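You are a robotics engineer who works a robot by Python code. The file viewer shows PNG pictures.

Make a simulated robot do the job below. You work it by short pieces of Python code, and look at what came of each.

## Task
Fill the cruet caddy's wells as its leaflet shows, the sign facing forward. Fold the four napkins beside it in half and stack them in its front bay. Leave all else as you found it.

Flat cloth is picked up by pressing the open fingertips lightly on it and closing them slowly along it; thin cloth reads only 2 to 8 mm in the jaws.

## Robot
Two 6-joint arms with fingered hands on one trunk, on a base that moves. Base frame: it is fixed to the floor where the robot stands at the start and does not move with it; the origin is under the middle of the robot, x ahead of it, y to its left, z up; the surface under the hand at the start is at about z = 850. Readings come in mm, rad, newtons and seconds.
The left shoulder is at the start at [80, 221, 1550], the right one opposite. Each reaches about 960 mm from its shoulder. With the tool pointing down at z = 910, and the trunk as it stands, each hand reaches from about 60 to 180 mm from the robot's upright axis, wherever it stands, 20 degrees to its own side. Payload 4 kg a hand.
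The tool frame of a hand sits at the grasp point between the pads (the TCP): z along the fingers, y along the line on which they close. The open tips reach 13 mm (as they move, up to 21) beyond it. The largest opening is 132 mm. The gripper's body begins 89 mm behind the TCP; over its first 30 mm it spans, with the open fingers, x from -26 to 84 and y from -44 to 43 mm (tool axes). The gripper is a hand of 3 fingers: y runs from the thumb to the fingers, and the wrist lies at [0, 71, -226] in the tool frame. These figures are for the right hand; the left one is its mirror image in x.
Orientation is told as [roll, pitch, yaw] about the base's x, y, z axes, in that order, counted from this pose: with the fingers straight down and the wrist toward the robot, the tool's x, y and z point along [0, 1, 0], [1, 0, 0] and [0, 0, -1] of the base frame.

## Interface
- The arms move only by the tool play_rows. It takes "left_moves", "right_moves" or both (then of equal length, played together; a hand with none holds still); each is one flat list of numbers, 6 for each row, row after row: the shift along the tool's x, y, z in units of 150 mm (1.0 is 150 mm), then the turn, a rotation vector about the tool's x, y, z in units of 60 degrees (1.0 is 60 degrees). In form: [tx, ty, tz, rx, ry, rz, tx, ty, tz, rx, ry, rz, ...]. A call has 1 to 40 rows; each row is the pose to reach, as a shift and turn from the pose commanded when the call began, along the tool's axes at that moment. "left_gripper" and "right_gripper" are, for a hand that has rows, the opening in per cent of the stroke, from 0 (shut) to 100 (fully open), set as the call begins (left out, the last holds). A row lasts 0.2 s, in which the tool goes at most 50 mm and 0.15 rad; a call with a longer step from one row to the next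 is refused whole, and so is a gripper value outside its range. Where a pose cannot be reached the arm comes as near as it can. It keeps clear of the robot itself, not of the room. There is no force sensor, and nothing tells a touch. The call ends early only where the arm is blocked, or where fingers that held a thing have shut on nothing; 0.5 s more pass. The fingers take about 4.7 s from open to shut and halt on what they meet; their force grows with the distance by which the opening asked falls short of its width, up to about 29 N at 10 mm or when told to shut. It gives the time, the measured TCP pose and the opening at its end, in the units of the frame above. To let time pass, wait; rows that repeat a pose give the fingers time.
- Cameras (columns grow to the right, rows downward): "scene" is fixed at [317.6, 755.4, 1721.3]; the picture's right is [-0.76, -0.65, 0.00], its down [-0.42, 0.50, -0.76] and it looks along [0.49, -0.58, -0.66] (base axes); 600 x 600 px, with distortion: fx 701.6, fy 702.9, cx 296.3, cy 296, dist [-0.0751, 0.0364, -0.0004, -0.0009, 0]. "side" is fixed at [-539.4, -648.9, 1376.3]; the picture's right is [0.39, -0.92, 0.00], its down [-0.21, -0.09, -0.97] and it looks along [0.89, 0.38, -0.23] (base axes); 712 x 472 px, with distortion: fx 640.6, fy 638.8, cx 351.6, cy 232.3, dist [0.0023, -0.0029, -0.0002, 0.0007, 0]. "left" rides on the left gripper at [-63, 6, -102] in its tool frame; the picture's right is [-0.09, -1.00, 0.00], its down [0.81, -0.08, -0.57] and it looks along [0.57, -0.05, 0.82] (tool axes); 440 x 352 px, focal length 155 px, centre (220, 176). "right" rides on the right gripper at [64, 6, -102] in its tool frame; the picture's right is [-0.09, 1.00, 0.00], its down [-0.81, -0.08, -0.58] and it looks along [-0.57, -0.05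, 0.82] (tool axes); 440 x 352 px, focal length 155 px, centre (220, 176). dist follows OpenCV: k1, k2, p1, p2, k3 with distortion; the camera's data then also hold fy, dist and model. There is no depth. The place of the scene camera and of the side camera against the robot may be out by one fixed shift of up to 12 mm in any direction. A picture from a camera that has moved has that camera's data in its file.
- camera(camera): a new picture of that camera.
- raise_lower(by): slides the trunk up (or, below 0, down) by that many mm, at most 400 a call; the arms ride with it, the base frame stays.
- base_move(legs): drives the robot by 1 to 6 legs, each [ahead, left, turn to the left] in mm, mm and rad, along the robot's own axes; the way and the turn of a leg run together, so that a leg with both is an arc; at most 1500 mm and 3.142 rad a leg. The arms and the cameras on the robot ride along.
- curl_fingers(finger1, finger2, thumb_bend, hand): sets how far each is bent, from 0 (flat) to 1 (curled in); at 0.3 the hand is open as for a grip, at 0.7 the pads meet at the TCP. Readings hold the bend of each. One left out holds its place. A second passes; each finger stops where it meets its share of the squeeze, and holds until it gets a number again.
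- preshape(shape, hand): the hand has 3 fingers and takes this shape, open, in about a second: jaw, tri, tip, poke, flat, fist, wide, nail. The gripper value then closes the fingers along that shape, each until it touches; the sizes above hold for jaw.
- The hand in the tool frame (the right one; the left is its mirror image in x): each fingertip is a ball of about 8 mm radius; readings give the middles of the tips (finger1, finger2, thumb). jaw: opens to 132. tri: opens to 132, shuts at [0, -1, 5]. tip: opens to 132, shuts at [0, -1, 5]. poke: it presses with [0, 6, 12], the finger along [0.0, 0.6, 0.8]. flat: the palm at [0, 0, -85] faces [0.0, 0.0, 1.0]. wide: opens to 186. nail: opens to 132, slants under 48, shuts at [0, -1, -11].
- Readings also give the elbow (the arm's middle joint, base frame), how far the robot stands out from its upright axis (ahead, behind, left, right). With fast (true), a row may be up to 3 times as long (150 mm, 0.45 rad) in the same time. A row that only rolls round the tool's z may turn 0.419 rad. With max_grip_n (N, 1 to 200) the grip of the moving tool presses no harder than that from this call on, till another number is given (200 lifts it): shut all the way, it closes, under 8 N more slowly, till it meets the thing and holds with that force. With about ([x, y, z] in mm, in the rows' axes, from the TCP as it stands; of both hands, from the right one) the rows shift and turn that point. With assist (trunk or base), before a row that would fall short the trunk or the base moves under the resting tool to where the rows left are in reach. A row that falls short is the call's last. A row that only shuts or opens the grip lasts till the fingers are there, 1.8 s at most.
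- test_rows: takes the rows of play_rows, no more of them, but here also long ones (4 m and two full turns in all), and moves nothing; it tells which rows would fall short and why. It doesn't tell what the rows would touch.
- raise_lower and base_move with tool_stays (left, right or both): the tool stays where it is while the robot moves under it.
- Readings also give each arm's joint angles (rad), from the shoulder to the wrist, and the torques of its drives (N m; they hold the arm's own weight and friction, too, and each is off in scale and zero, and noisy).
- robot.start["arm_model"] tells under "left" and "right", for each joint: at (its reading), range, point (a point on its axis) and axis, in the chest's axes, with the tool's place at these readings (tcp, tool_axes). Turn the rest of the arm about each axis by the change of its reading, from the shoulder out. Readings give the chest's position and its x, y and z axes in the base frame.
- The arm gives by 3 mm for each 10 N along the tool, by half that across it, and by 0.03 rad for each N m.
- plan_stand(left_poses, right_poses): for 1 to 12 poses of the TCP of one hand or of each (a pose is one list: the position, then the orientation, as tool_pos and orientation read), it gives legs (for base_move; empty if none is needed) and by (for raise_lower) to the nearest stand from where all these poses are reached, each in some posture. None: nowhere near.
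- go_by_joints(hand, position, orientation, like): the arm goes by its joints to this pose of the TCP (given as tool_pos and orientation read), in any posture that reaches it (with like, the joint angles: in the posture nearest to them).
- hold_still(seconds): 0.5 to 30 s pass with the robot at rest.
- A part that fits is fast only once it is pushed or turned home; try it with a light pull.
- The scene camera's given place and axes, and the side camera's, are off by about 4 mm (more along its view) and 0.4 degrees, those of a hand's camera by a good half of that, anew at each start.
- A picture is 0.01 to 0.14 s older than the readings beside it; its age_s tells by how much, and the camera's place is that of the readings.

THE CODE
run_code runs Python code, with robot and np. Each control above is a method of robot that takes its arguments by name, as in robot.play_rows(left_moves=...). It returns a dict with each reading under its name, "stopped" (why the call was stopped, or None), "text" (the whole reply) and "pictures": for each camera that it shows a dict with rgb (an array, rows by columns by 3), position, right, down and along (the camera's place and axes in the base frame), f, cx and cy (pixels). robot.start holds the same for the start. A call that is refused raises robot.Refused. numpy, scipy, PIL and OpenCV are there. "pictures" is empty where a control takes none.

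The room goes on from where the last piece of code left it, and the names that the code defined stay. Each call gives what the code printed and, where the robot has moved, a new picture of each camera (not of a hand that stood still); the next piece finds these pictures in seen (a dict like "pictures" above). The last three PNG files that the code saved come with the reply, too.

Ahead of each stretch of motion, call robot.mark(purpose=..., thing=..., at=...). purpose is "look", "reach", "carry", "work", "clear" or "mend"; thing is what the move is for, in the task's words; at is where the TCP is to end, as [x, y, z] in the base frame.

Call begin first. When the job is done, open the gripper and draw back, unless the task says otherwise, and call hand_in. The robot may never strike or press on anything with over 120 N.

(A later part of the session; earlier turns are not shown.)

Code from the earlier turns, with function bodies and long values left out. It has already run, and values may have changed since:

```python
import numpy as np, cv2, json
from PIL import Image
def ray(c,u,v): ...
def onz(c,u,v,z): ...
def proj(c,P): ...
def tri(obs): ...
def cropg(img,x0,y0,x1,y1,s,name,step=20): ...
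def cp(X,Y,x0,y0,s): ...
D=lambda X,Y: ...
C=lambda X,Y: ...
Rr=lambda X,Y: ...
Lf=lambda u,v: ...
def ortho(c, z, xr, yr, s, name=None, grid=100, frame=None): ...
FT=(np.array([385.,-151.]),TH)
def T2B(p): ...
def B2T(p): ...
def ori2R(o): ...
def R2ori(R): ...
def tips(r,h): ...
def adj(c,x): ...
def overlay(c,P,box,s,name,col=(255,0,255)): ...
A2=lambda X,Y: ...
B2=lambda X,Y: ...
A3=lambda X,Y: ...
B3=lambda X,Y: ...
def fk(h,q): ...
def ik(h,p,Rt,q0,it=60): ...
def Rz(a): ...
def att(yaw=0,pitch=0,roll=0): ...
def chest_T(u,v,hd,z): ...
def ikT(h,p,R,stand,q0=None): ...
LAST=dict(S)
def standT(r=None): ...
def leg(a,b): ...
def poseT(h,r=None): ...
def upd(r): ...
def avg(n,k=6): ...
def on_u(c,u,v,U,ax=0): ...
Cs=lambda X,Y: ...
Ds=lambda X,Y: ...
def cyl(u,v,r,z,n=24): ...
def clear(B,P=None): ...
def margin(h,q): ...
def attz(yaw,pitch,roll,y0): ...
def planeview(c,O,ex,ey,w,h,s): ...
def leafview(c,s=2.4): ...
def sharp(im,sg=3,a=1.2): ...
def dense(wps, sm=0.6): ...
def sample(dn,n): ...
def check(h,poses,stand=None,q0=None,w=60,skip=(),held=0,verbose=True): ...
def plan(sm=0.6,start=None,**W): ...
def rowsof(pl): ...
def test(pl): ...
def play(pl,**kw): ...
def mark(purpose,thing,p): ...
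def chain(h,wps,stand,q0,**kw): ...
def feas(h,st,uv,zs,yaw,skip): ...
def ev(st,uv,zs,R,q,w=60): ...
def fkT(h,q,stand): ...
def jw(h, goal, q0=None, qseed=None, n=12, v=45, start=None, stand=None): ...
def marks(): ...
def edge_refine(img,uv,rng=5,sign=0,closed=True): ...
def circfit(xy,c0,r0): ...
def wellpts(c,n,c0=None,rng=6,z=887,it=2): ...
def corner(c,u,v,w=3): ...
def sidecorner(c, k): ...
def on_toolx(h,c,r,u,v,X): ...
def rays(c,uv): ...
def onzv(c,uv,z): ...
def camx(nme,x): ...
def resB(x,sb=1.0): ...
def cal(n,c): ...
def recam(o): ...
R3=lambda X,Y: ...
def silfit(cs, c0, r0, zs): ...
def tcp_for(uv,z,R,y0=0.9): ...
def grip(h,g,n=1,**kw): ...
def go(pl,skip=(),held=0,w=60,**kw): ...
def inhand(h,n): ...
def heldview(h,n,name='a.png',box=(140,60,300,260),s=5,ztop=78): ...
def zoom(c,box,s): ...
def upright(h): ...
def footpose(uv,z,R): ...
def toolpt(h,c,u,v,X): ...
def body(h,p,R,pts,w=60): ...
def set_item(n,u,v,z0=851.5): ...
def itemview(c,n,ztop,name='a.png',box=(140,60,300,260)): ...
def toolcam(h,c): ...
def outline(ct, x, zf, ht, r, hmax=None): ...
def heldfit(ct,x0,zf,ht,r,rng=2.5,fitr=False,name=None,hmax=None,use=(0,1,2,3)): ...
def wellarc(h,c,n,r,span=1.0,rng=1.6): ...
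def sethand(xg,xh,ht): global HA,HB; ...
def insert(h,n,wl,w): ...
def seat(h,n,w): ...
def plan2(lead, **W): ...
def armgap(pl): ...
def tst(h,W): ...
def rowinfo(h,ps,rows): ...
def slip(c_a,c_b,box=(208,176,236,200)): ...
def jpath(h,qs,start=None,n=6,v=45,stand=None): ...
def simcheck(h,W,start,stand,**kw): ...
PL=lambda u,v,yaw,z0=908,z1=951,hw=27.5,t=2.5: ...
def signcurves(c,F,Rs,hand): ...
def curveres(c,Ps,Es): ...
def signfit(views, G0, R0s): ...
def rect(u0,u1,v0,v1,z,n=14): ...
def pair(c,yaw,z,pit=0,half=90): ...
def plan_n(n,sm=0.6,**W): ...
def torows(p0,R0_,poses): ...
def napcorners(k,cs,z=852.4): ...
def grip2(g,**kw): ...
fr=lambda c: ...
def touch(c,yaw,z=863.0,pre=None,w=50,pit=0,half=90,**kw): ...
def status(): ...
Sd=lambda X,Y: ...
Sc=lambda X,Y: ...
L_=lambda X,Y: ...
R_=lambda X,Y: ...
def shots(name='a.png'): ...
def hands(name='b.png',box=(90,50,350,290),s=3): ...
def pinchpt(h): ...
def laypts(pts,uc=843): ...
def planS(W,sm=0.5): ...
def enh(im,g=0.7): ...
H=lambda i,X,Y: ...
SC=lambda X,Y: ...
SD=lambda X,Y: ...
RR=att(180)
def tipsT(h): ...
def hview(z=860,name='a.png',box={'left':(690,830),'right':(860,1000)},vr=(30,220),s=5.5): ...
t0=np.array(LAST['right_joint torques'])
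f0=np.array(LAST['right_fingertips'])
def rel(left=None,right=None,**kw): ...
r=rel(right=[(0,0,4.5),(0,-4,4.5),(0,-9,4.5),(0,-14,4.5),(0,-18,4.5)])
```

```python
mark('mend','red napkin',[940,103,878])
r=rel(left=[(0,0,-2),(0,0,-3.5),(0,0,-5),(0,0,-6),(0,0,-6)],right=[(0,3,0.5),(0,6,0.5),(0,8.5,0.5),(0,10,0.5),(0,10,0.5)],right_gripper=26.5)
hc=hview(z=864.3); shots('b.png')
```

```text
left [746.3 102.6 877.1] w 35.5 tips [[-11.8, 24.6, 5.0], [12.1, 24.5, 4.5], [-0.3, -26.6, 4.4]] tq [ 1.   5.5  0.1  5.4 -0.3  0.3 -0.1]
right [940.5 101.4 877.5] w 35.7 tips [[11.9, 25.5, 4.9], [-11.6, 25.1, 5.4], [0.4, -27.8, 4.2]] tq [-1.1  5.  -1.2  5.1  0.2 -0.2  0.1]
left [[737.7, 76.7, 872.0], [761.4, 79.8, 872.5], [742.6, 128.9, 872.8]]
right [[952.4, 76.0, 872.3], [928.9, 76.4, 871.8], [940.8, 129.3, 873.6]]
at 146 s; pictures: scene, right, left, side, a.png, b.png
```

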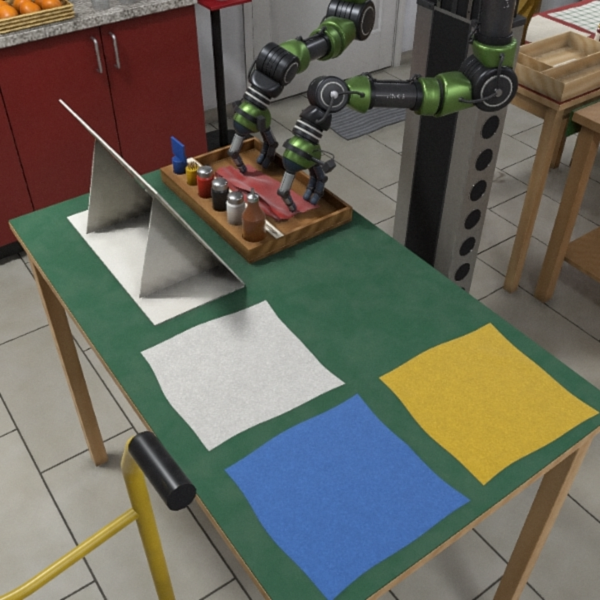

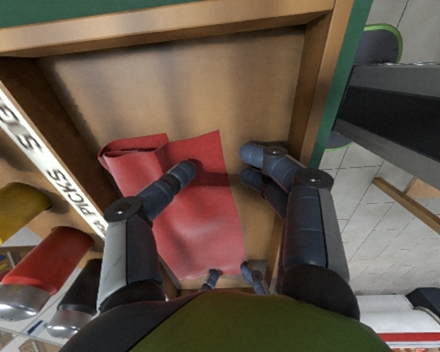

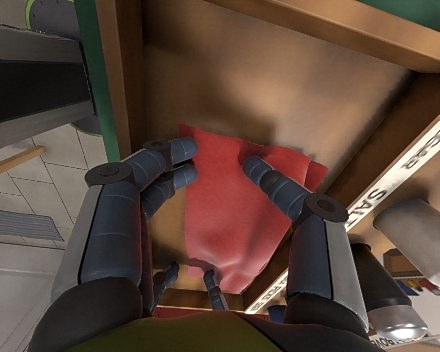

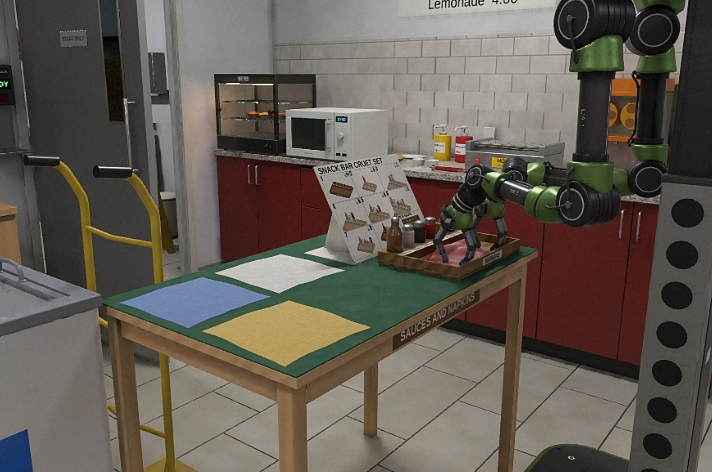

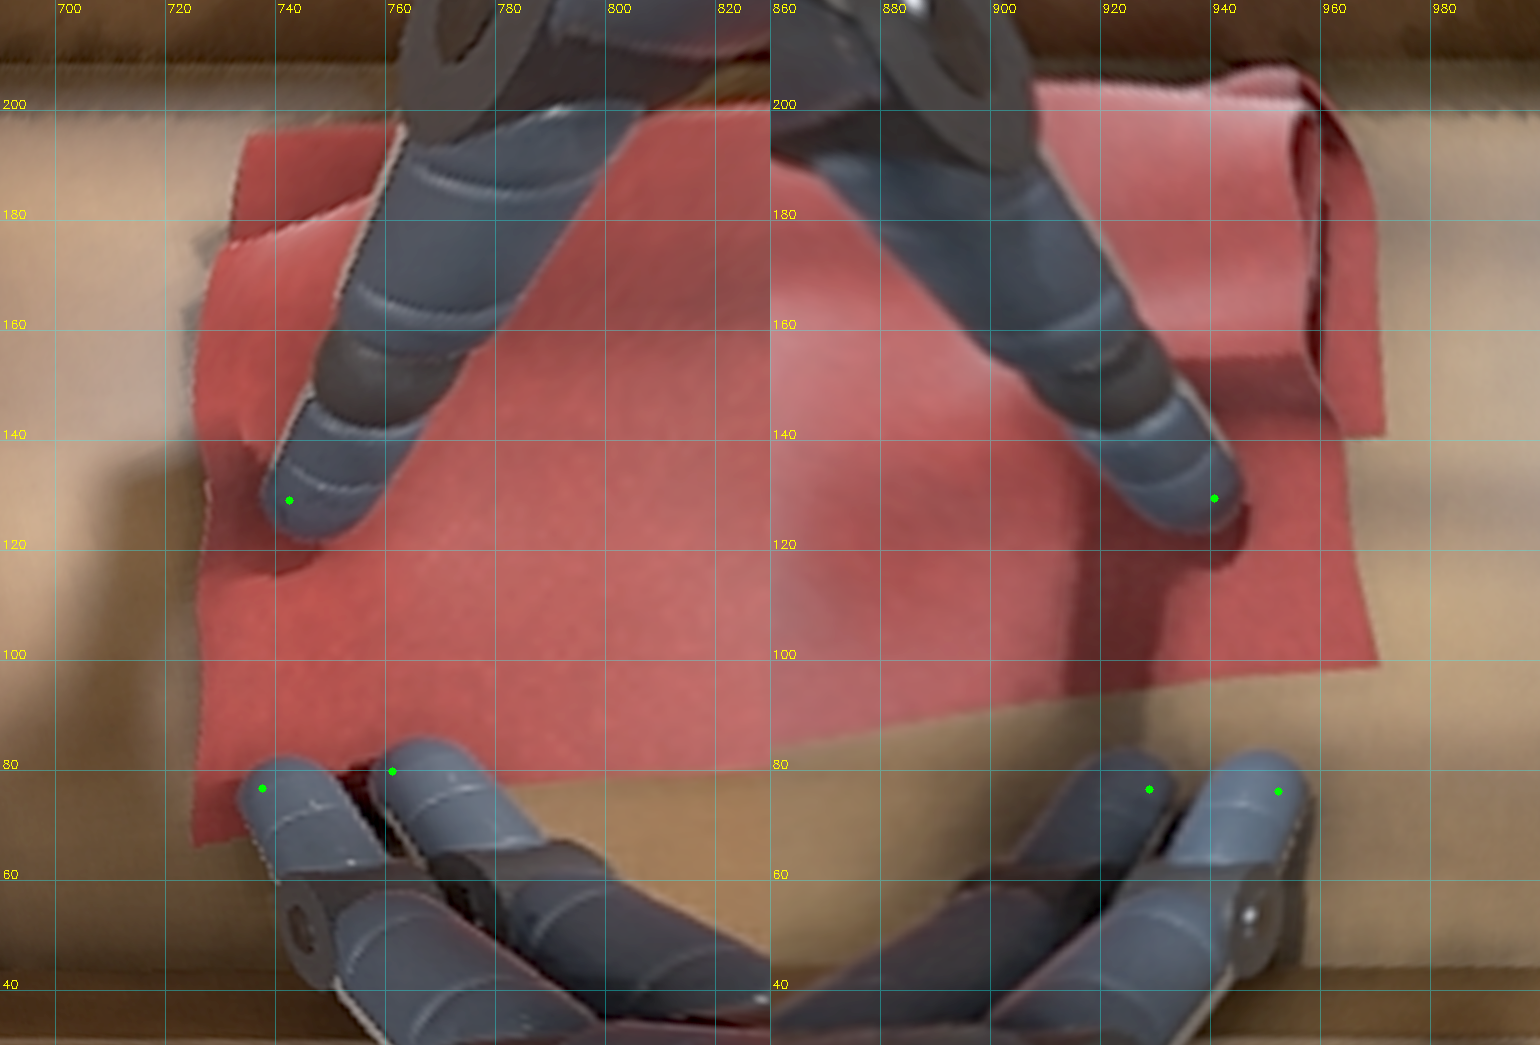

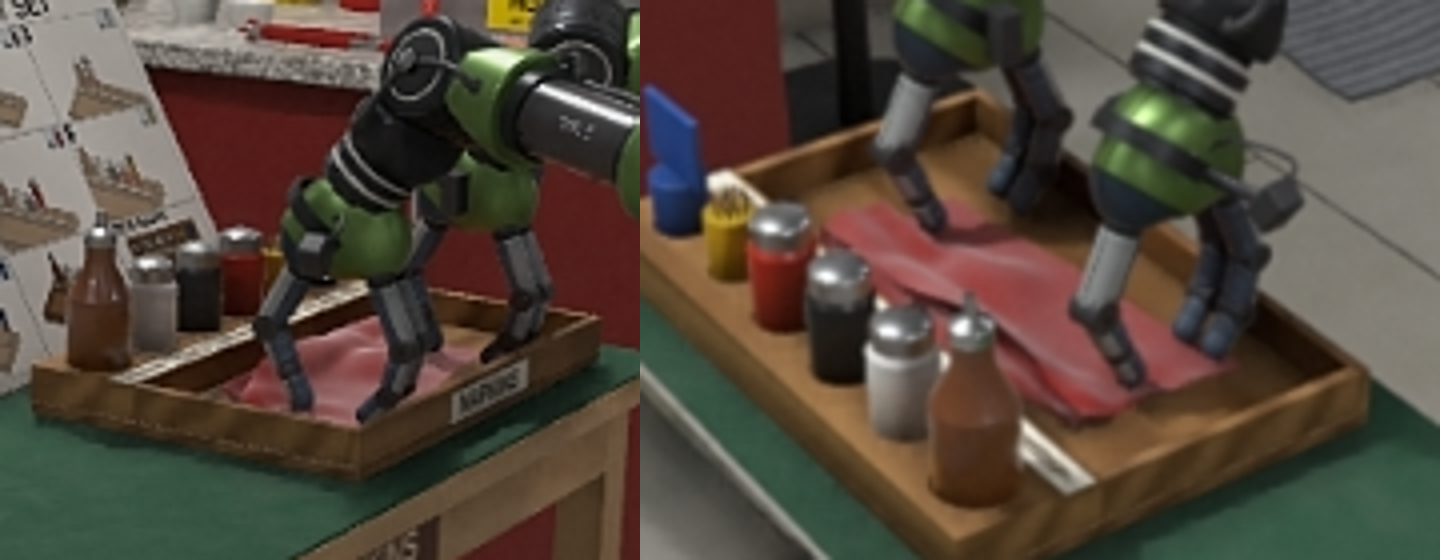

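```python
mark('mend','red napkin',poseT('left')[0])
r=rel(left=[(0,0,0)],left_gripper=0,max_grip_n=20)
print(r['left_bend'])
shots(); hc=hands()
```

```text
left [746.3 103.2 877.5] w 0.0 tips [[-11.6, 4.5, 5.0], [11.8, 5.5, 5.6], [0.5, -5.9, 3.7]] tq [ 0.7  4.5 -0.   4.8 -0.1  0.1 -0.1]
[0.72, 0.71, 0.7]
at 149 s; pictures: scene, left, side, a.png, b.png
```

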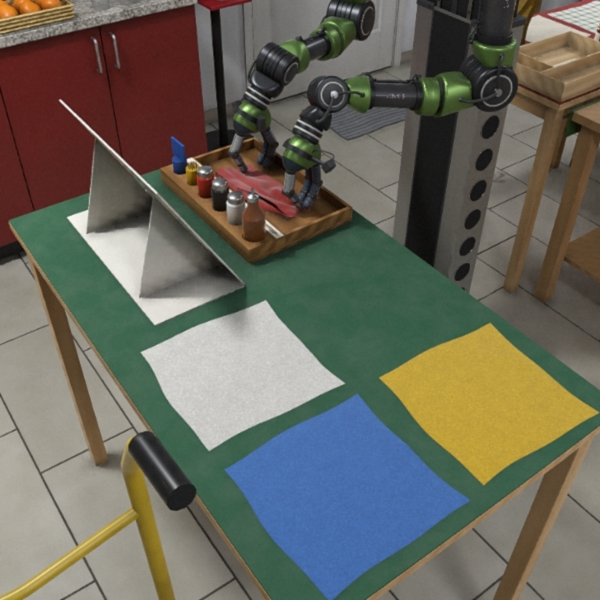

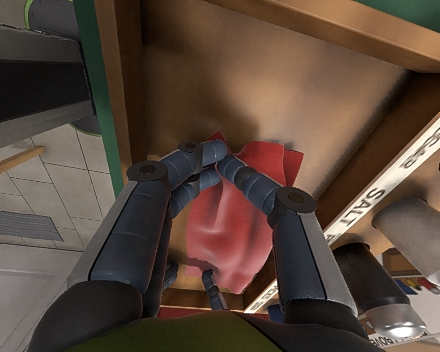

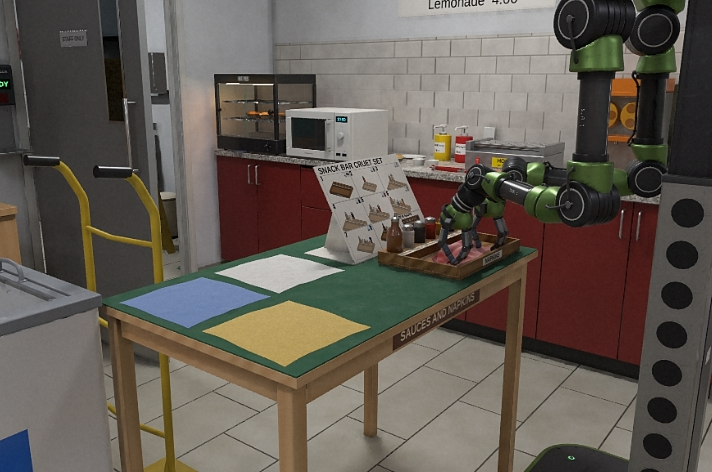

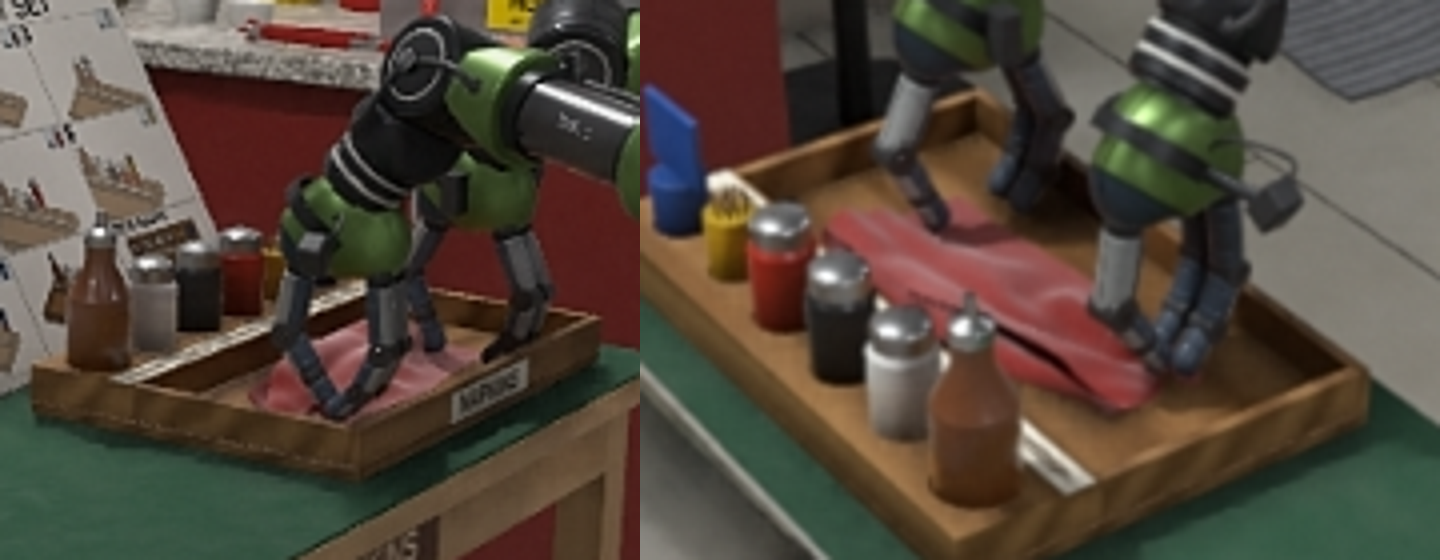

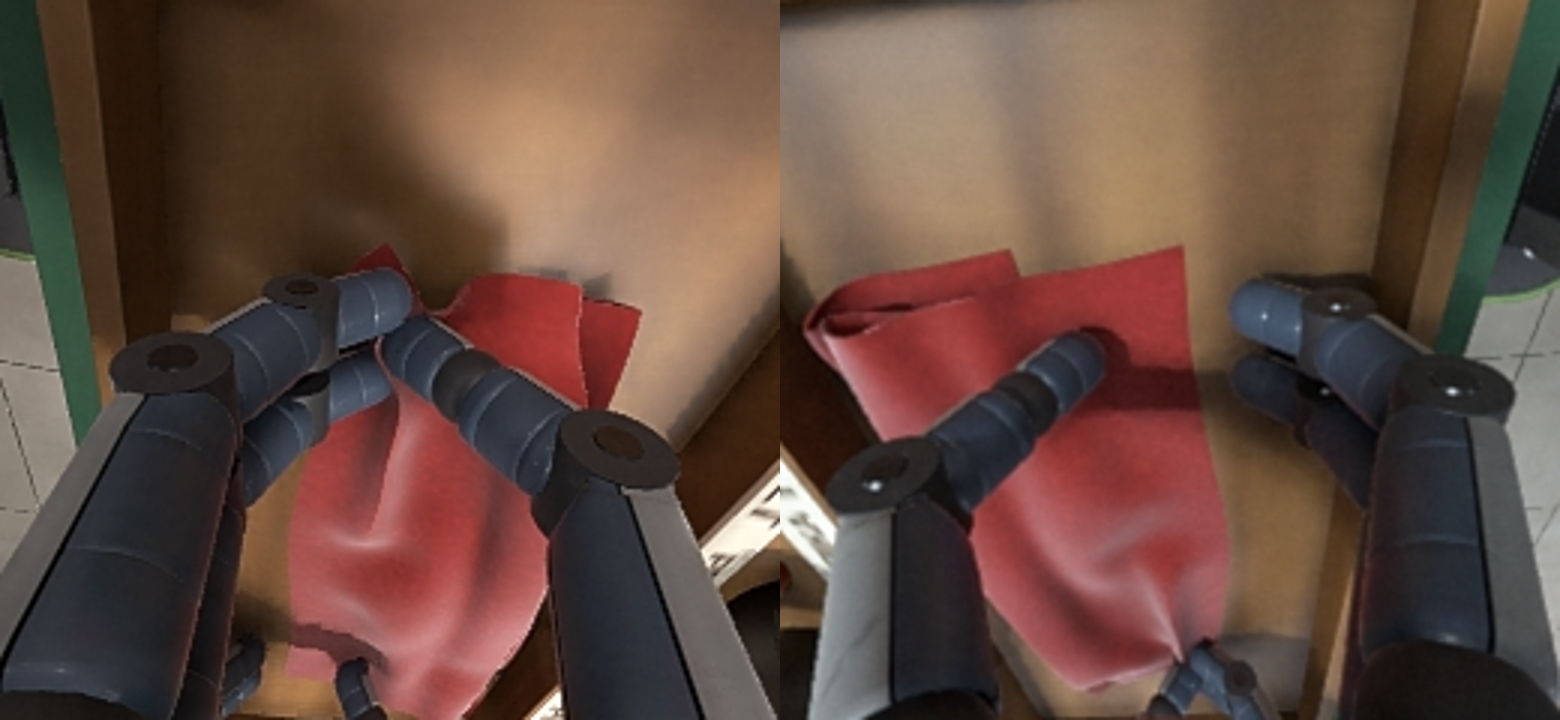

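```python
hc=hview(z=864.3)
Image.fromarray(np.hstack([enh(zoom(hc[0],(180,120,260,210),10)),enh(zoom(hc[1],(190,230,270,320),10))])).save('b.png')
sd=cal('side',avg('side',8)); sc=cal('scene',avg('scene',8))
Image.fromarray(np.hstack([enh(zoom(sd,(425,235,485,275),14)),enh(zoom(sc,(265,185,325,225),14))])).save('c.png')
```

```text
left [[735.3, 97.3, 872.5], [758.7, 99.2, 871.9], [746.0, 109.1, 873.8]]
right [[952.5, 75.7, 871.5], [928.8, 76.0, 871.6], [940.6, 128.2, 873.9]]
at 149 s; pictures: a.png, b.png, c.png
```

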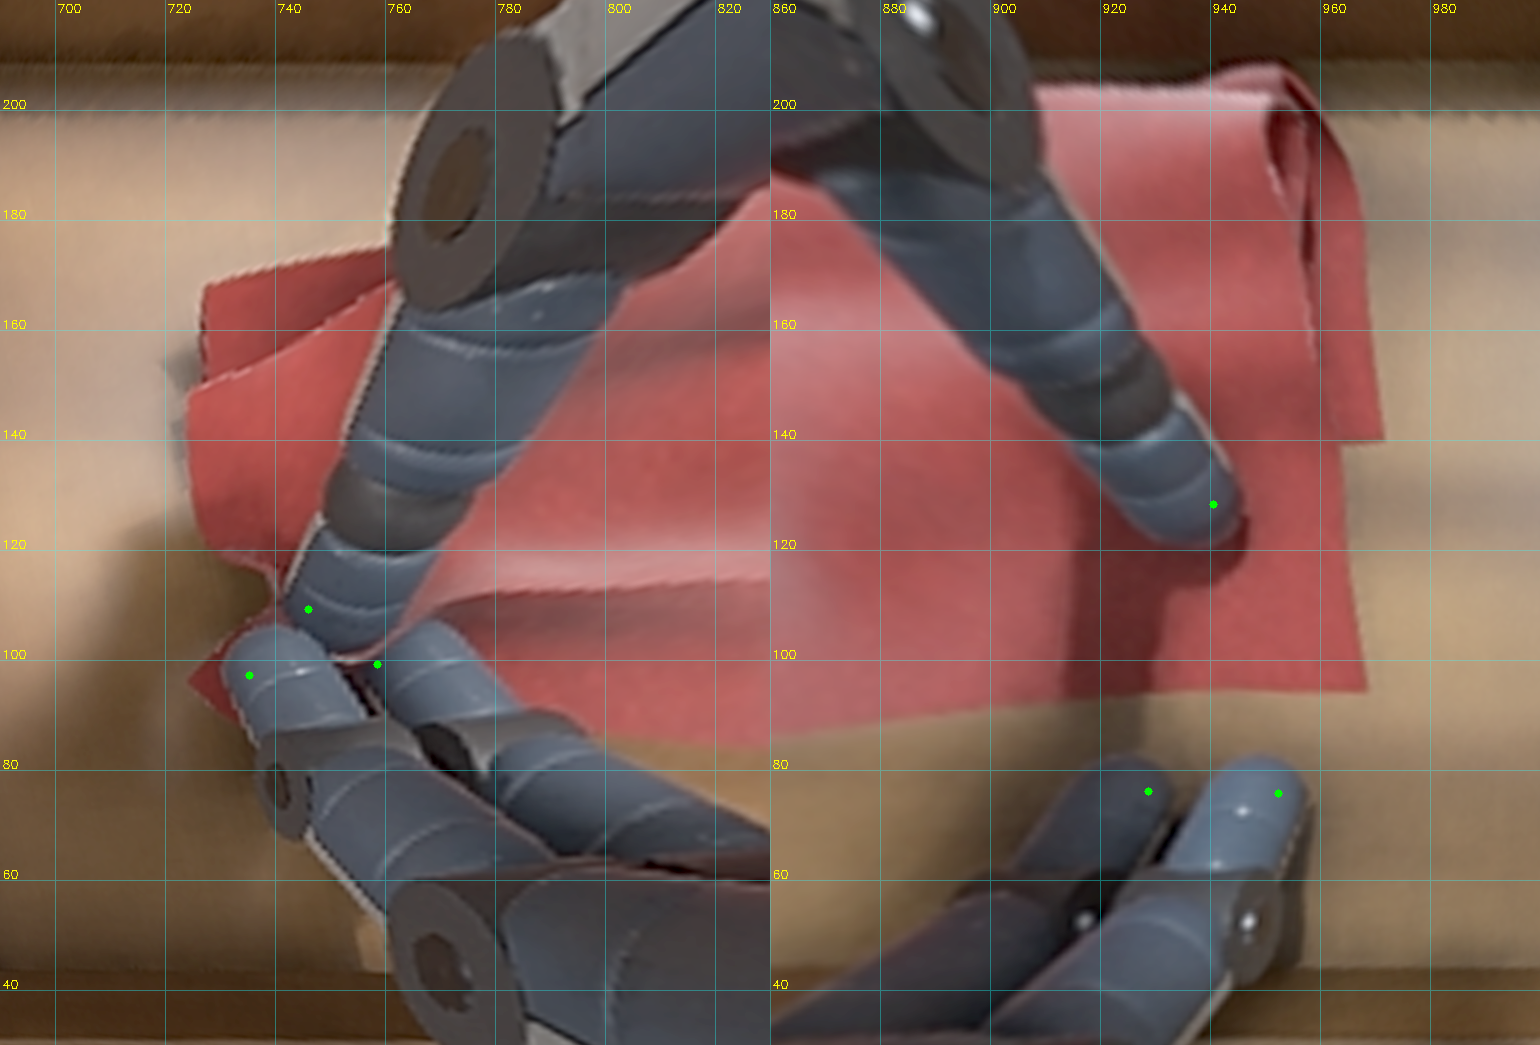

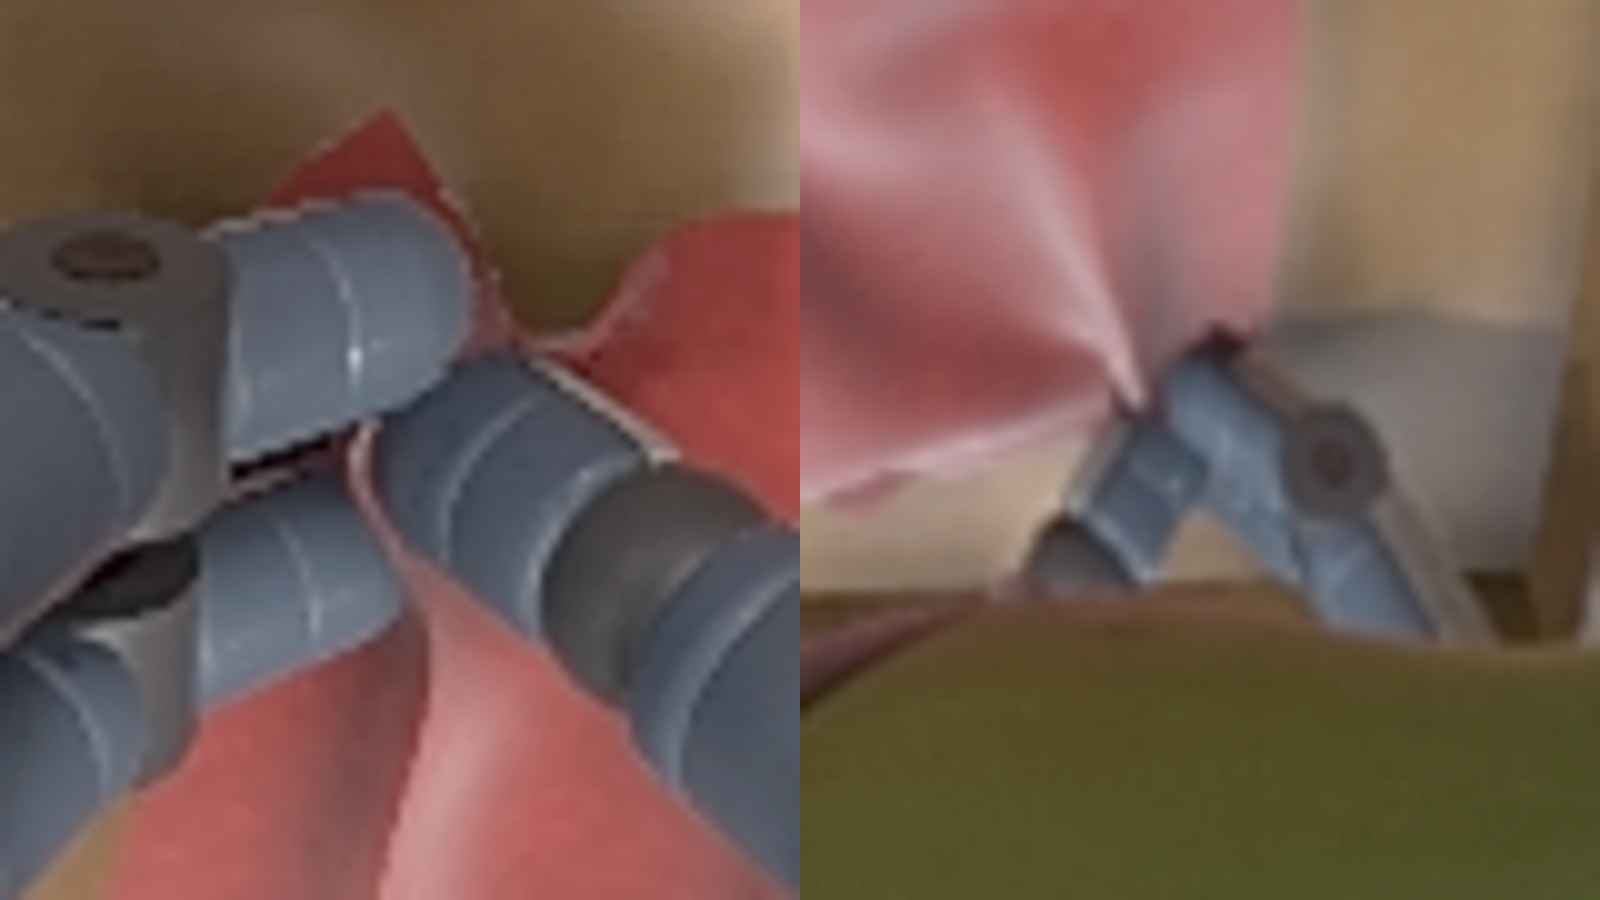

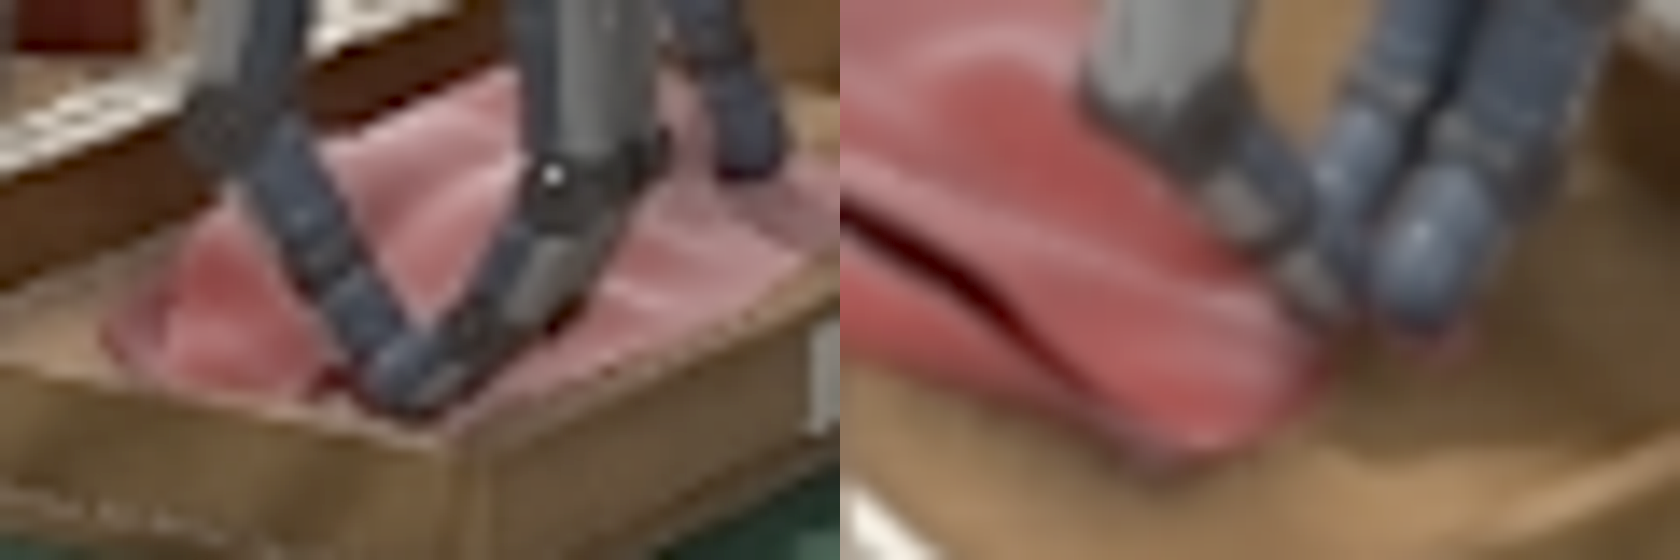

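```python
mark('mend','red napkin',[941,123,878])
r=rel(right=[(0,0,8),(0,3,15),(0.5,17,15),(0.5,22,9),(0.5,22,4),(0.5,22,1.5),(0.5,22,0)])
hc=hview(z=864.3)
```

```text
right [940.9 123.4 877.7] w 34.5 tips [[12.5, 24.8, 5.0], [-12.4, 26.4, 4.8], [0.1, -25.9, 4.2]] tq [-0.5  5.9 -1.2  5.7  0.1  0.2  0. ]
left [[735.3, 97.2, 872.5], [758.7, 99.1, 871.9], [746.0, 109.0, 873.8]]
right [[953.5, 98.6, 872.6], [928.5, 97.0, 872.7], [941.1, 149.3, 873.7]]
at 151 s; pictures: scene, right, side, a.png
```

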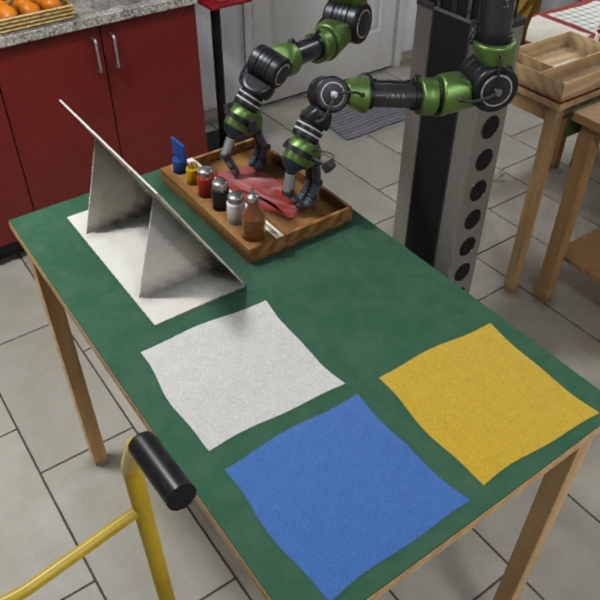

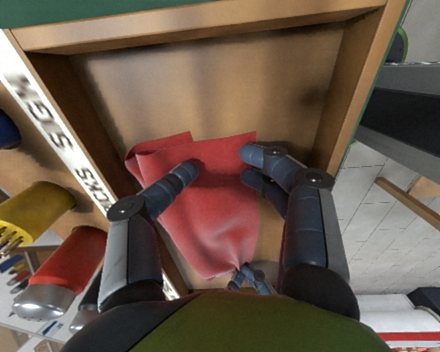

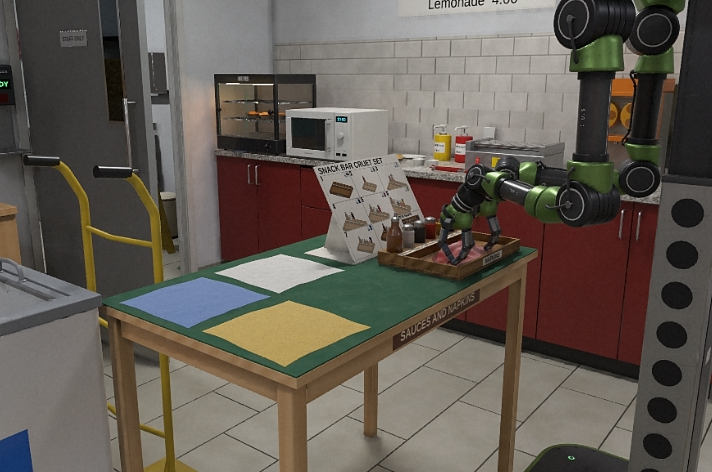

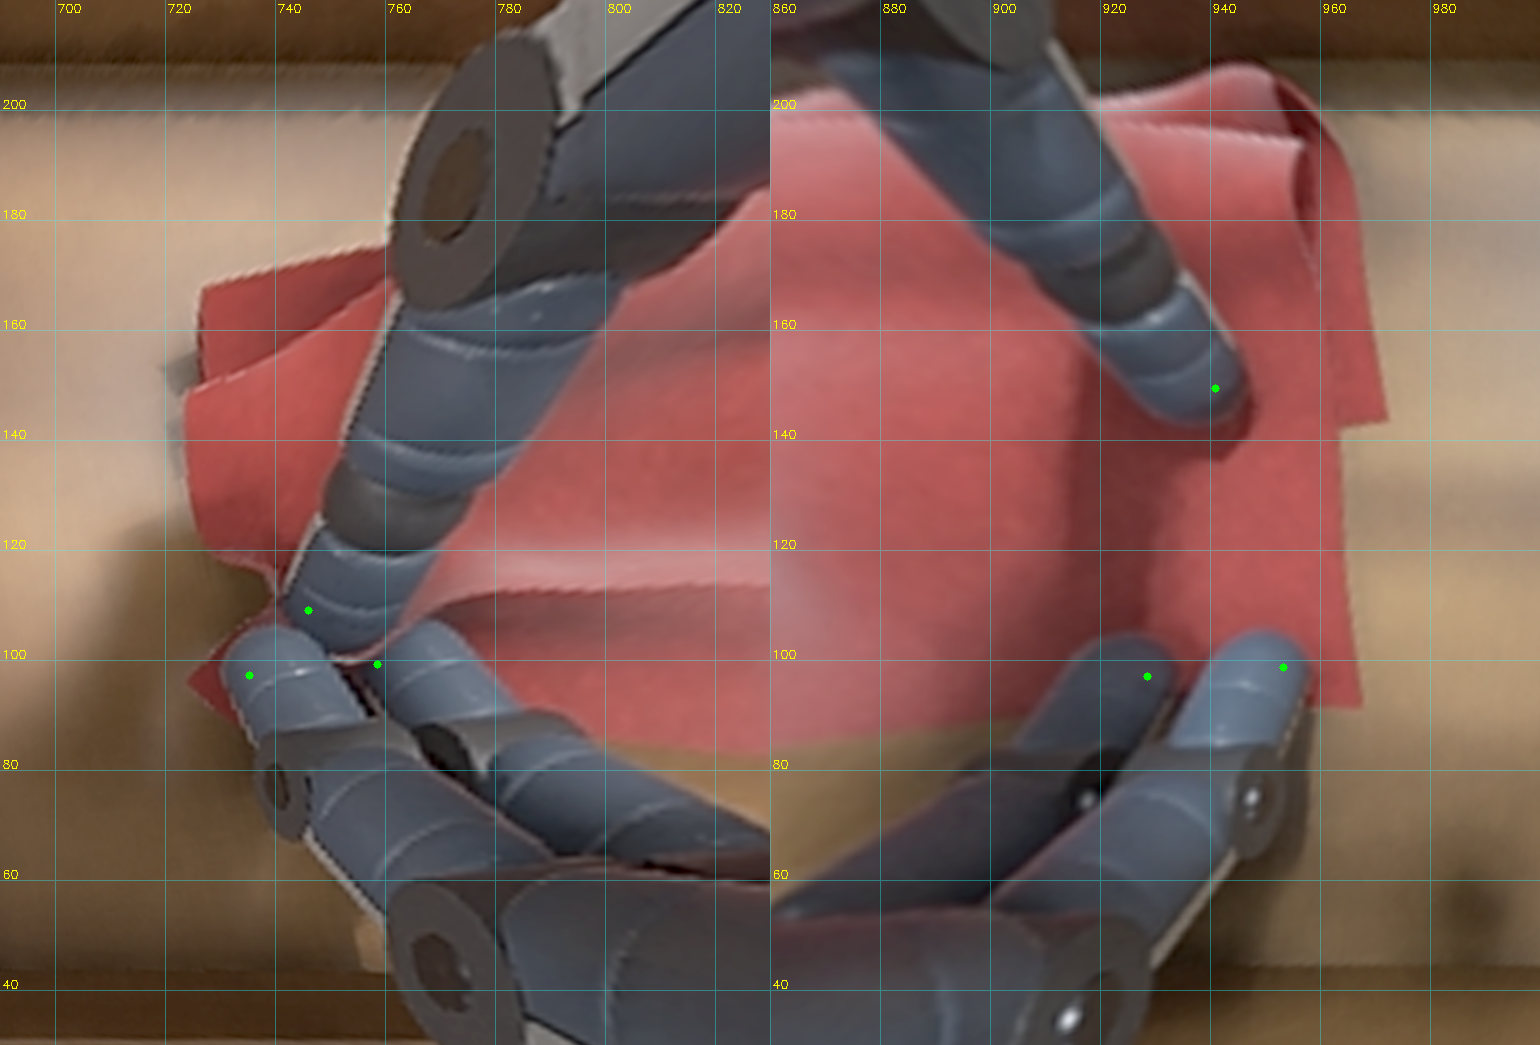

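```python
mark('mend','red napkin',poseT('right')[0])
r=rel(right=[(0,0,0)],right_gripper=0,max_grip_n=20)
print(r['right_bend'])
hc=hview(z=864.3); hc=hands()
```

```text
right [940.8 123.6 878.4] w 0.0 tips [[12.1, 6.7, 6.0], [-12.1, 5.2, 6.5], [0.5, -6.1, 4.1]] tq [-0.6  5.5 -1.4  5.   0.2  0.2  0. ]
[0.7, 0.71, 0.7]
left [[735.4, 97.1, 872.5], [758.7, 99.0, 871.9], [746.1, 108.9, 873.8]]
right [[952.9, 117.0, 872.4], [928.7, 118.5, 871.8], [941.3, 129.8, 874.4]]
at 154 s; pictures: scene, right, side, a.png, b.png
```

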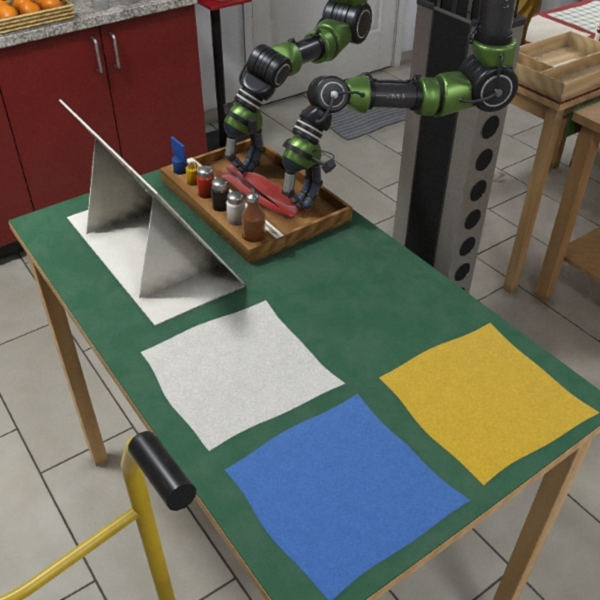

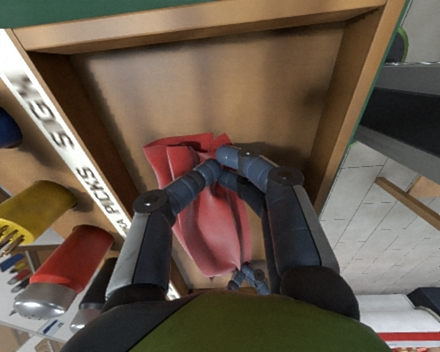

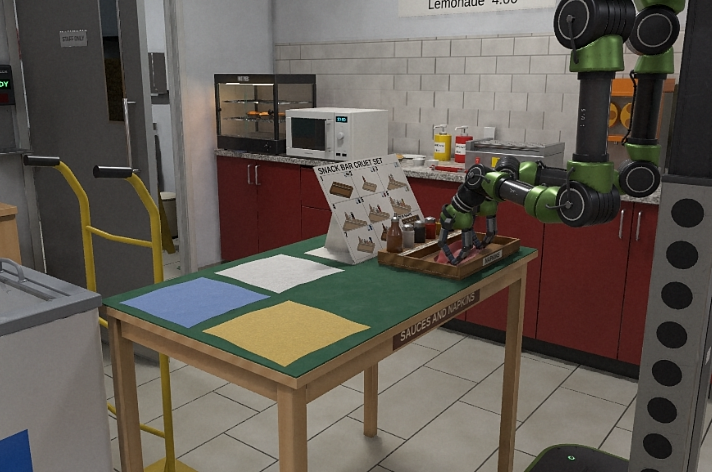

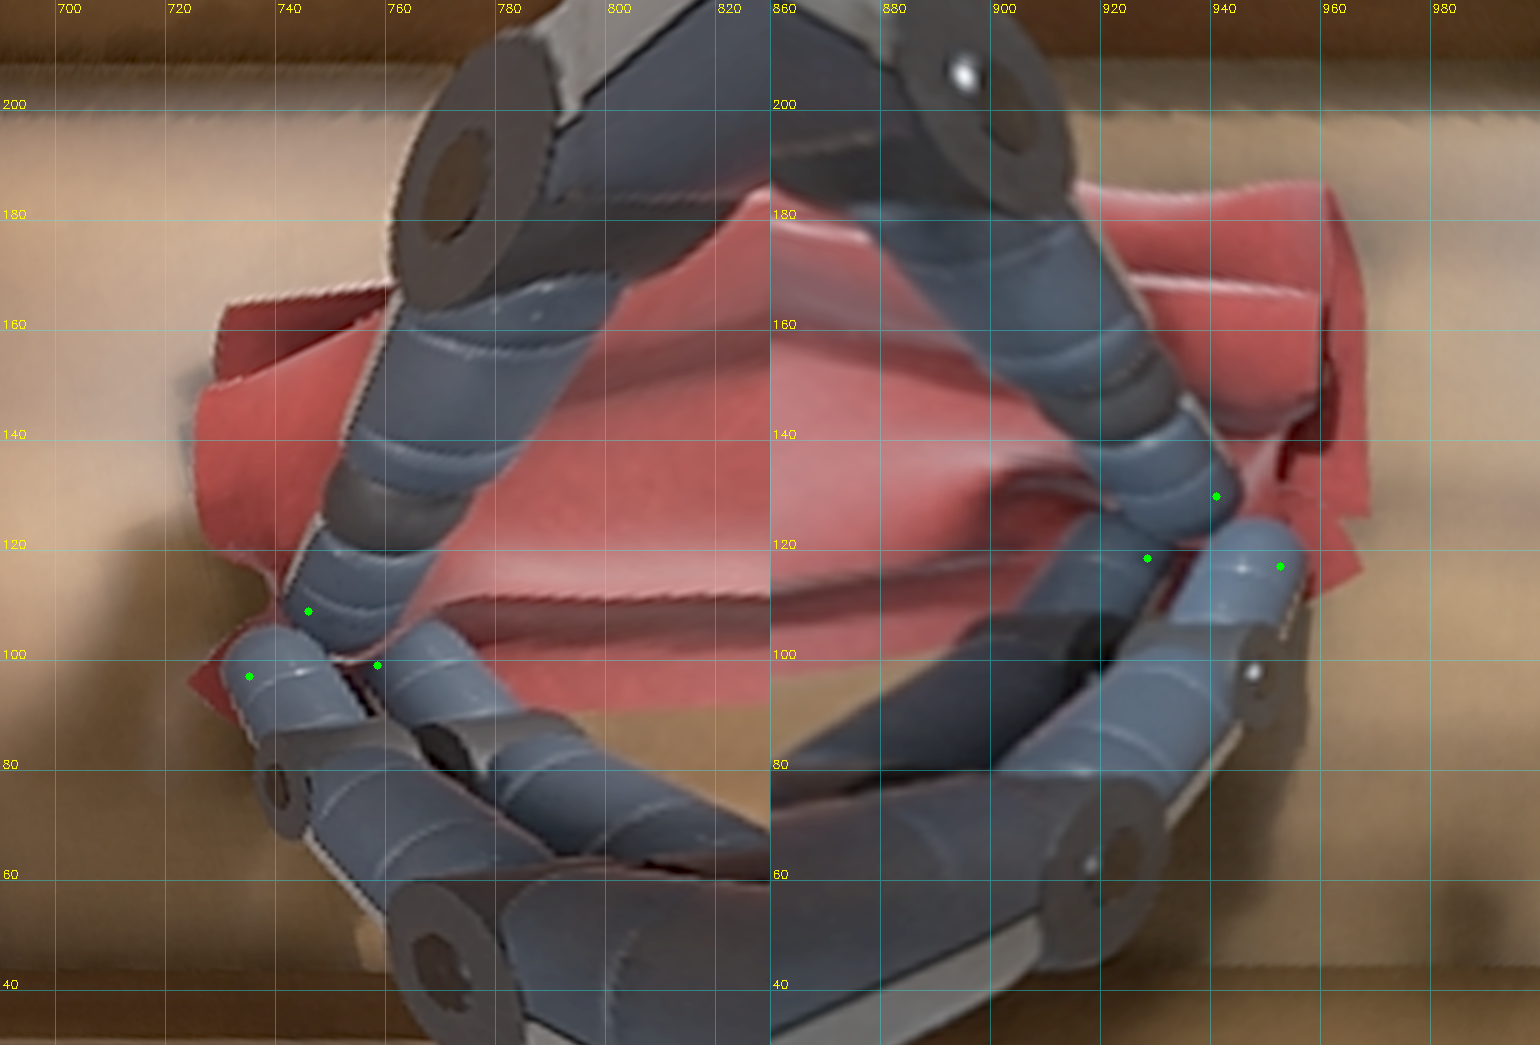

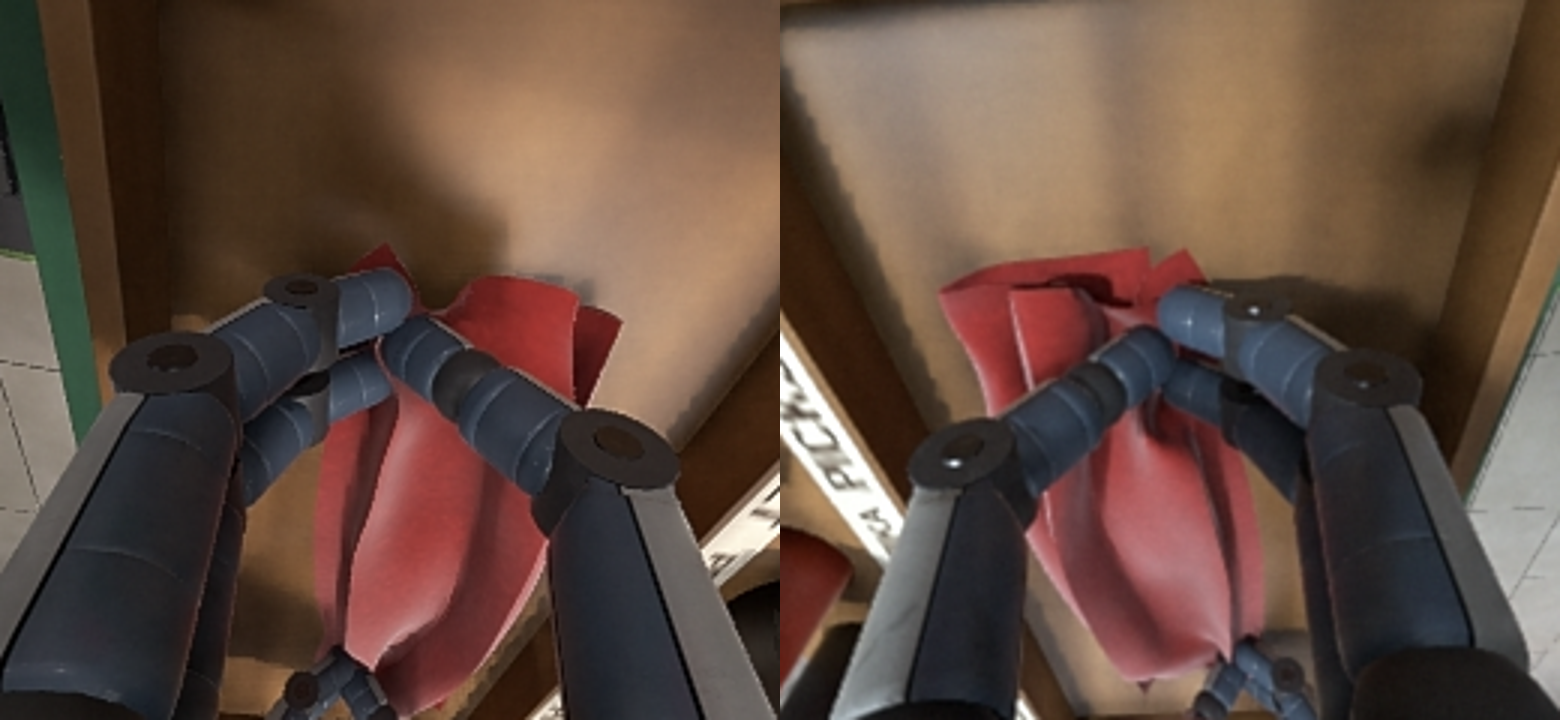

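```python
mark('mend','red napkin',[940,118,915])
r=rel(left=[(0,0,4),(0,0,12),(0.5,1,25),(1,2,40)],right=[(0,0,4),(0,0,12),(-0.5,-3,25),(-1,-7,40)])
shots(); hc=hands()
```

```text
left [747.2 104.8 916. ] w 0.0 tips [[-11.6, 4.5, 5.0], [12.0, 4.8, 5.2], [0.4, -5.3, 3.7]] tq [ 1.   7.5 -0.1  6.8 -0.2  0.4 -0.1]
right [939.7 116.2 915.8] w 0.0 tips [[12.2, 4.3, 5.4], [-11.6, 3.1, 5.4], [0.1, -5.1, 2.6]] tq [-1.5  7.2 -0.8  7.6  0.   0.4  0.1]
at 160 s; pictures: scene, right, left, side, a.png, b.png
```

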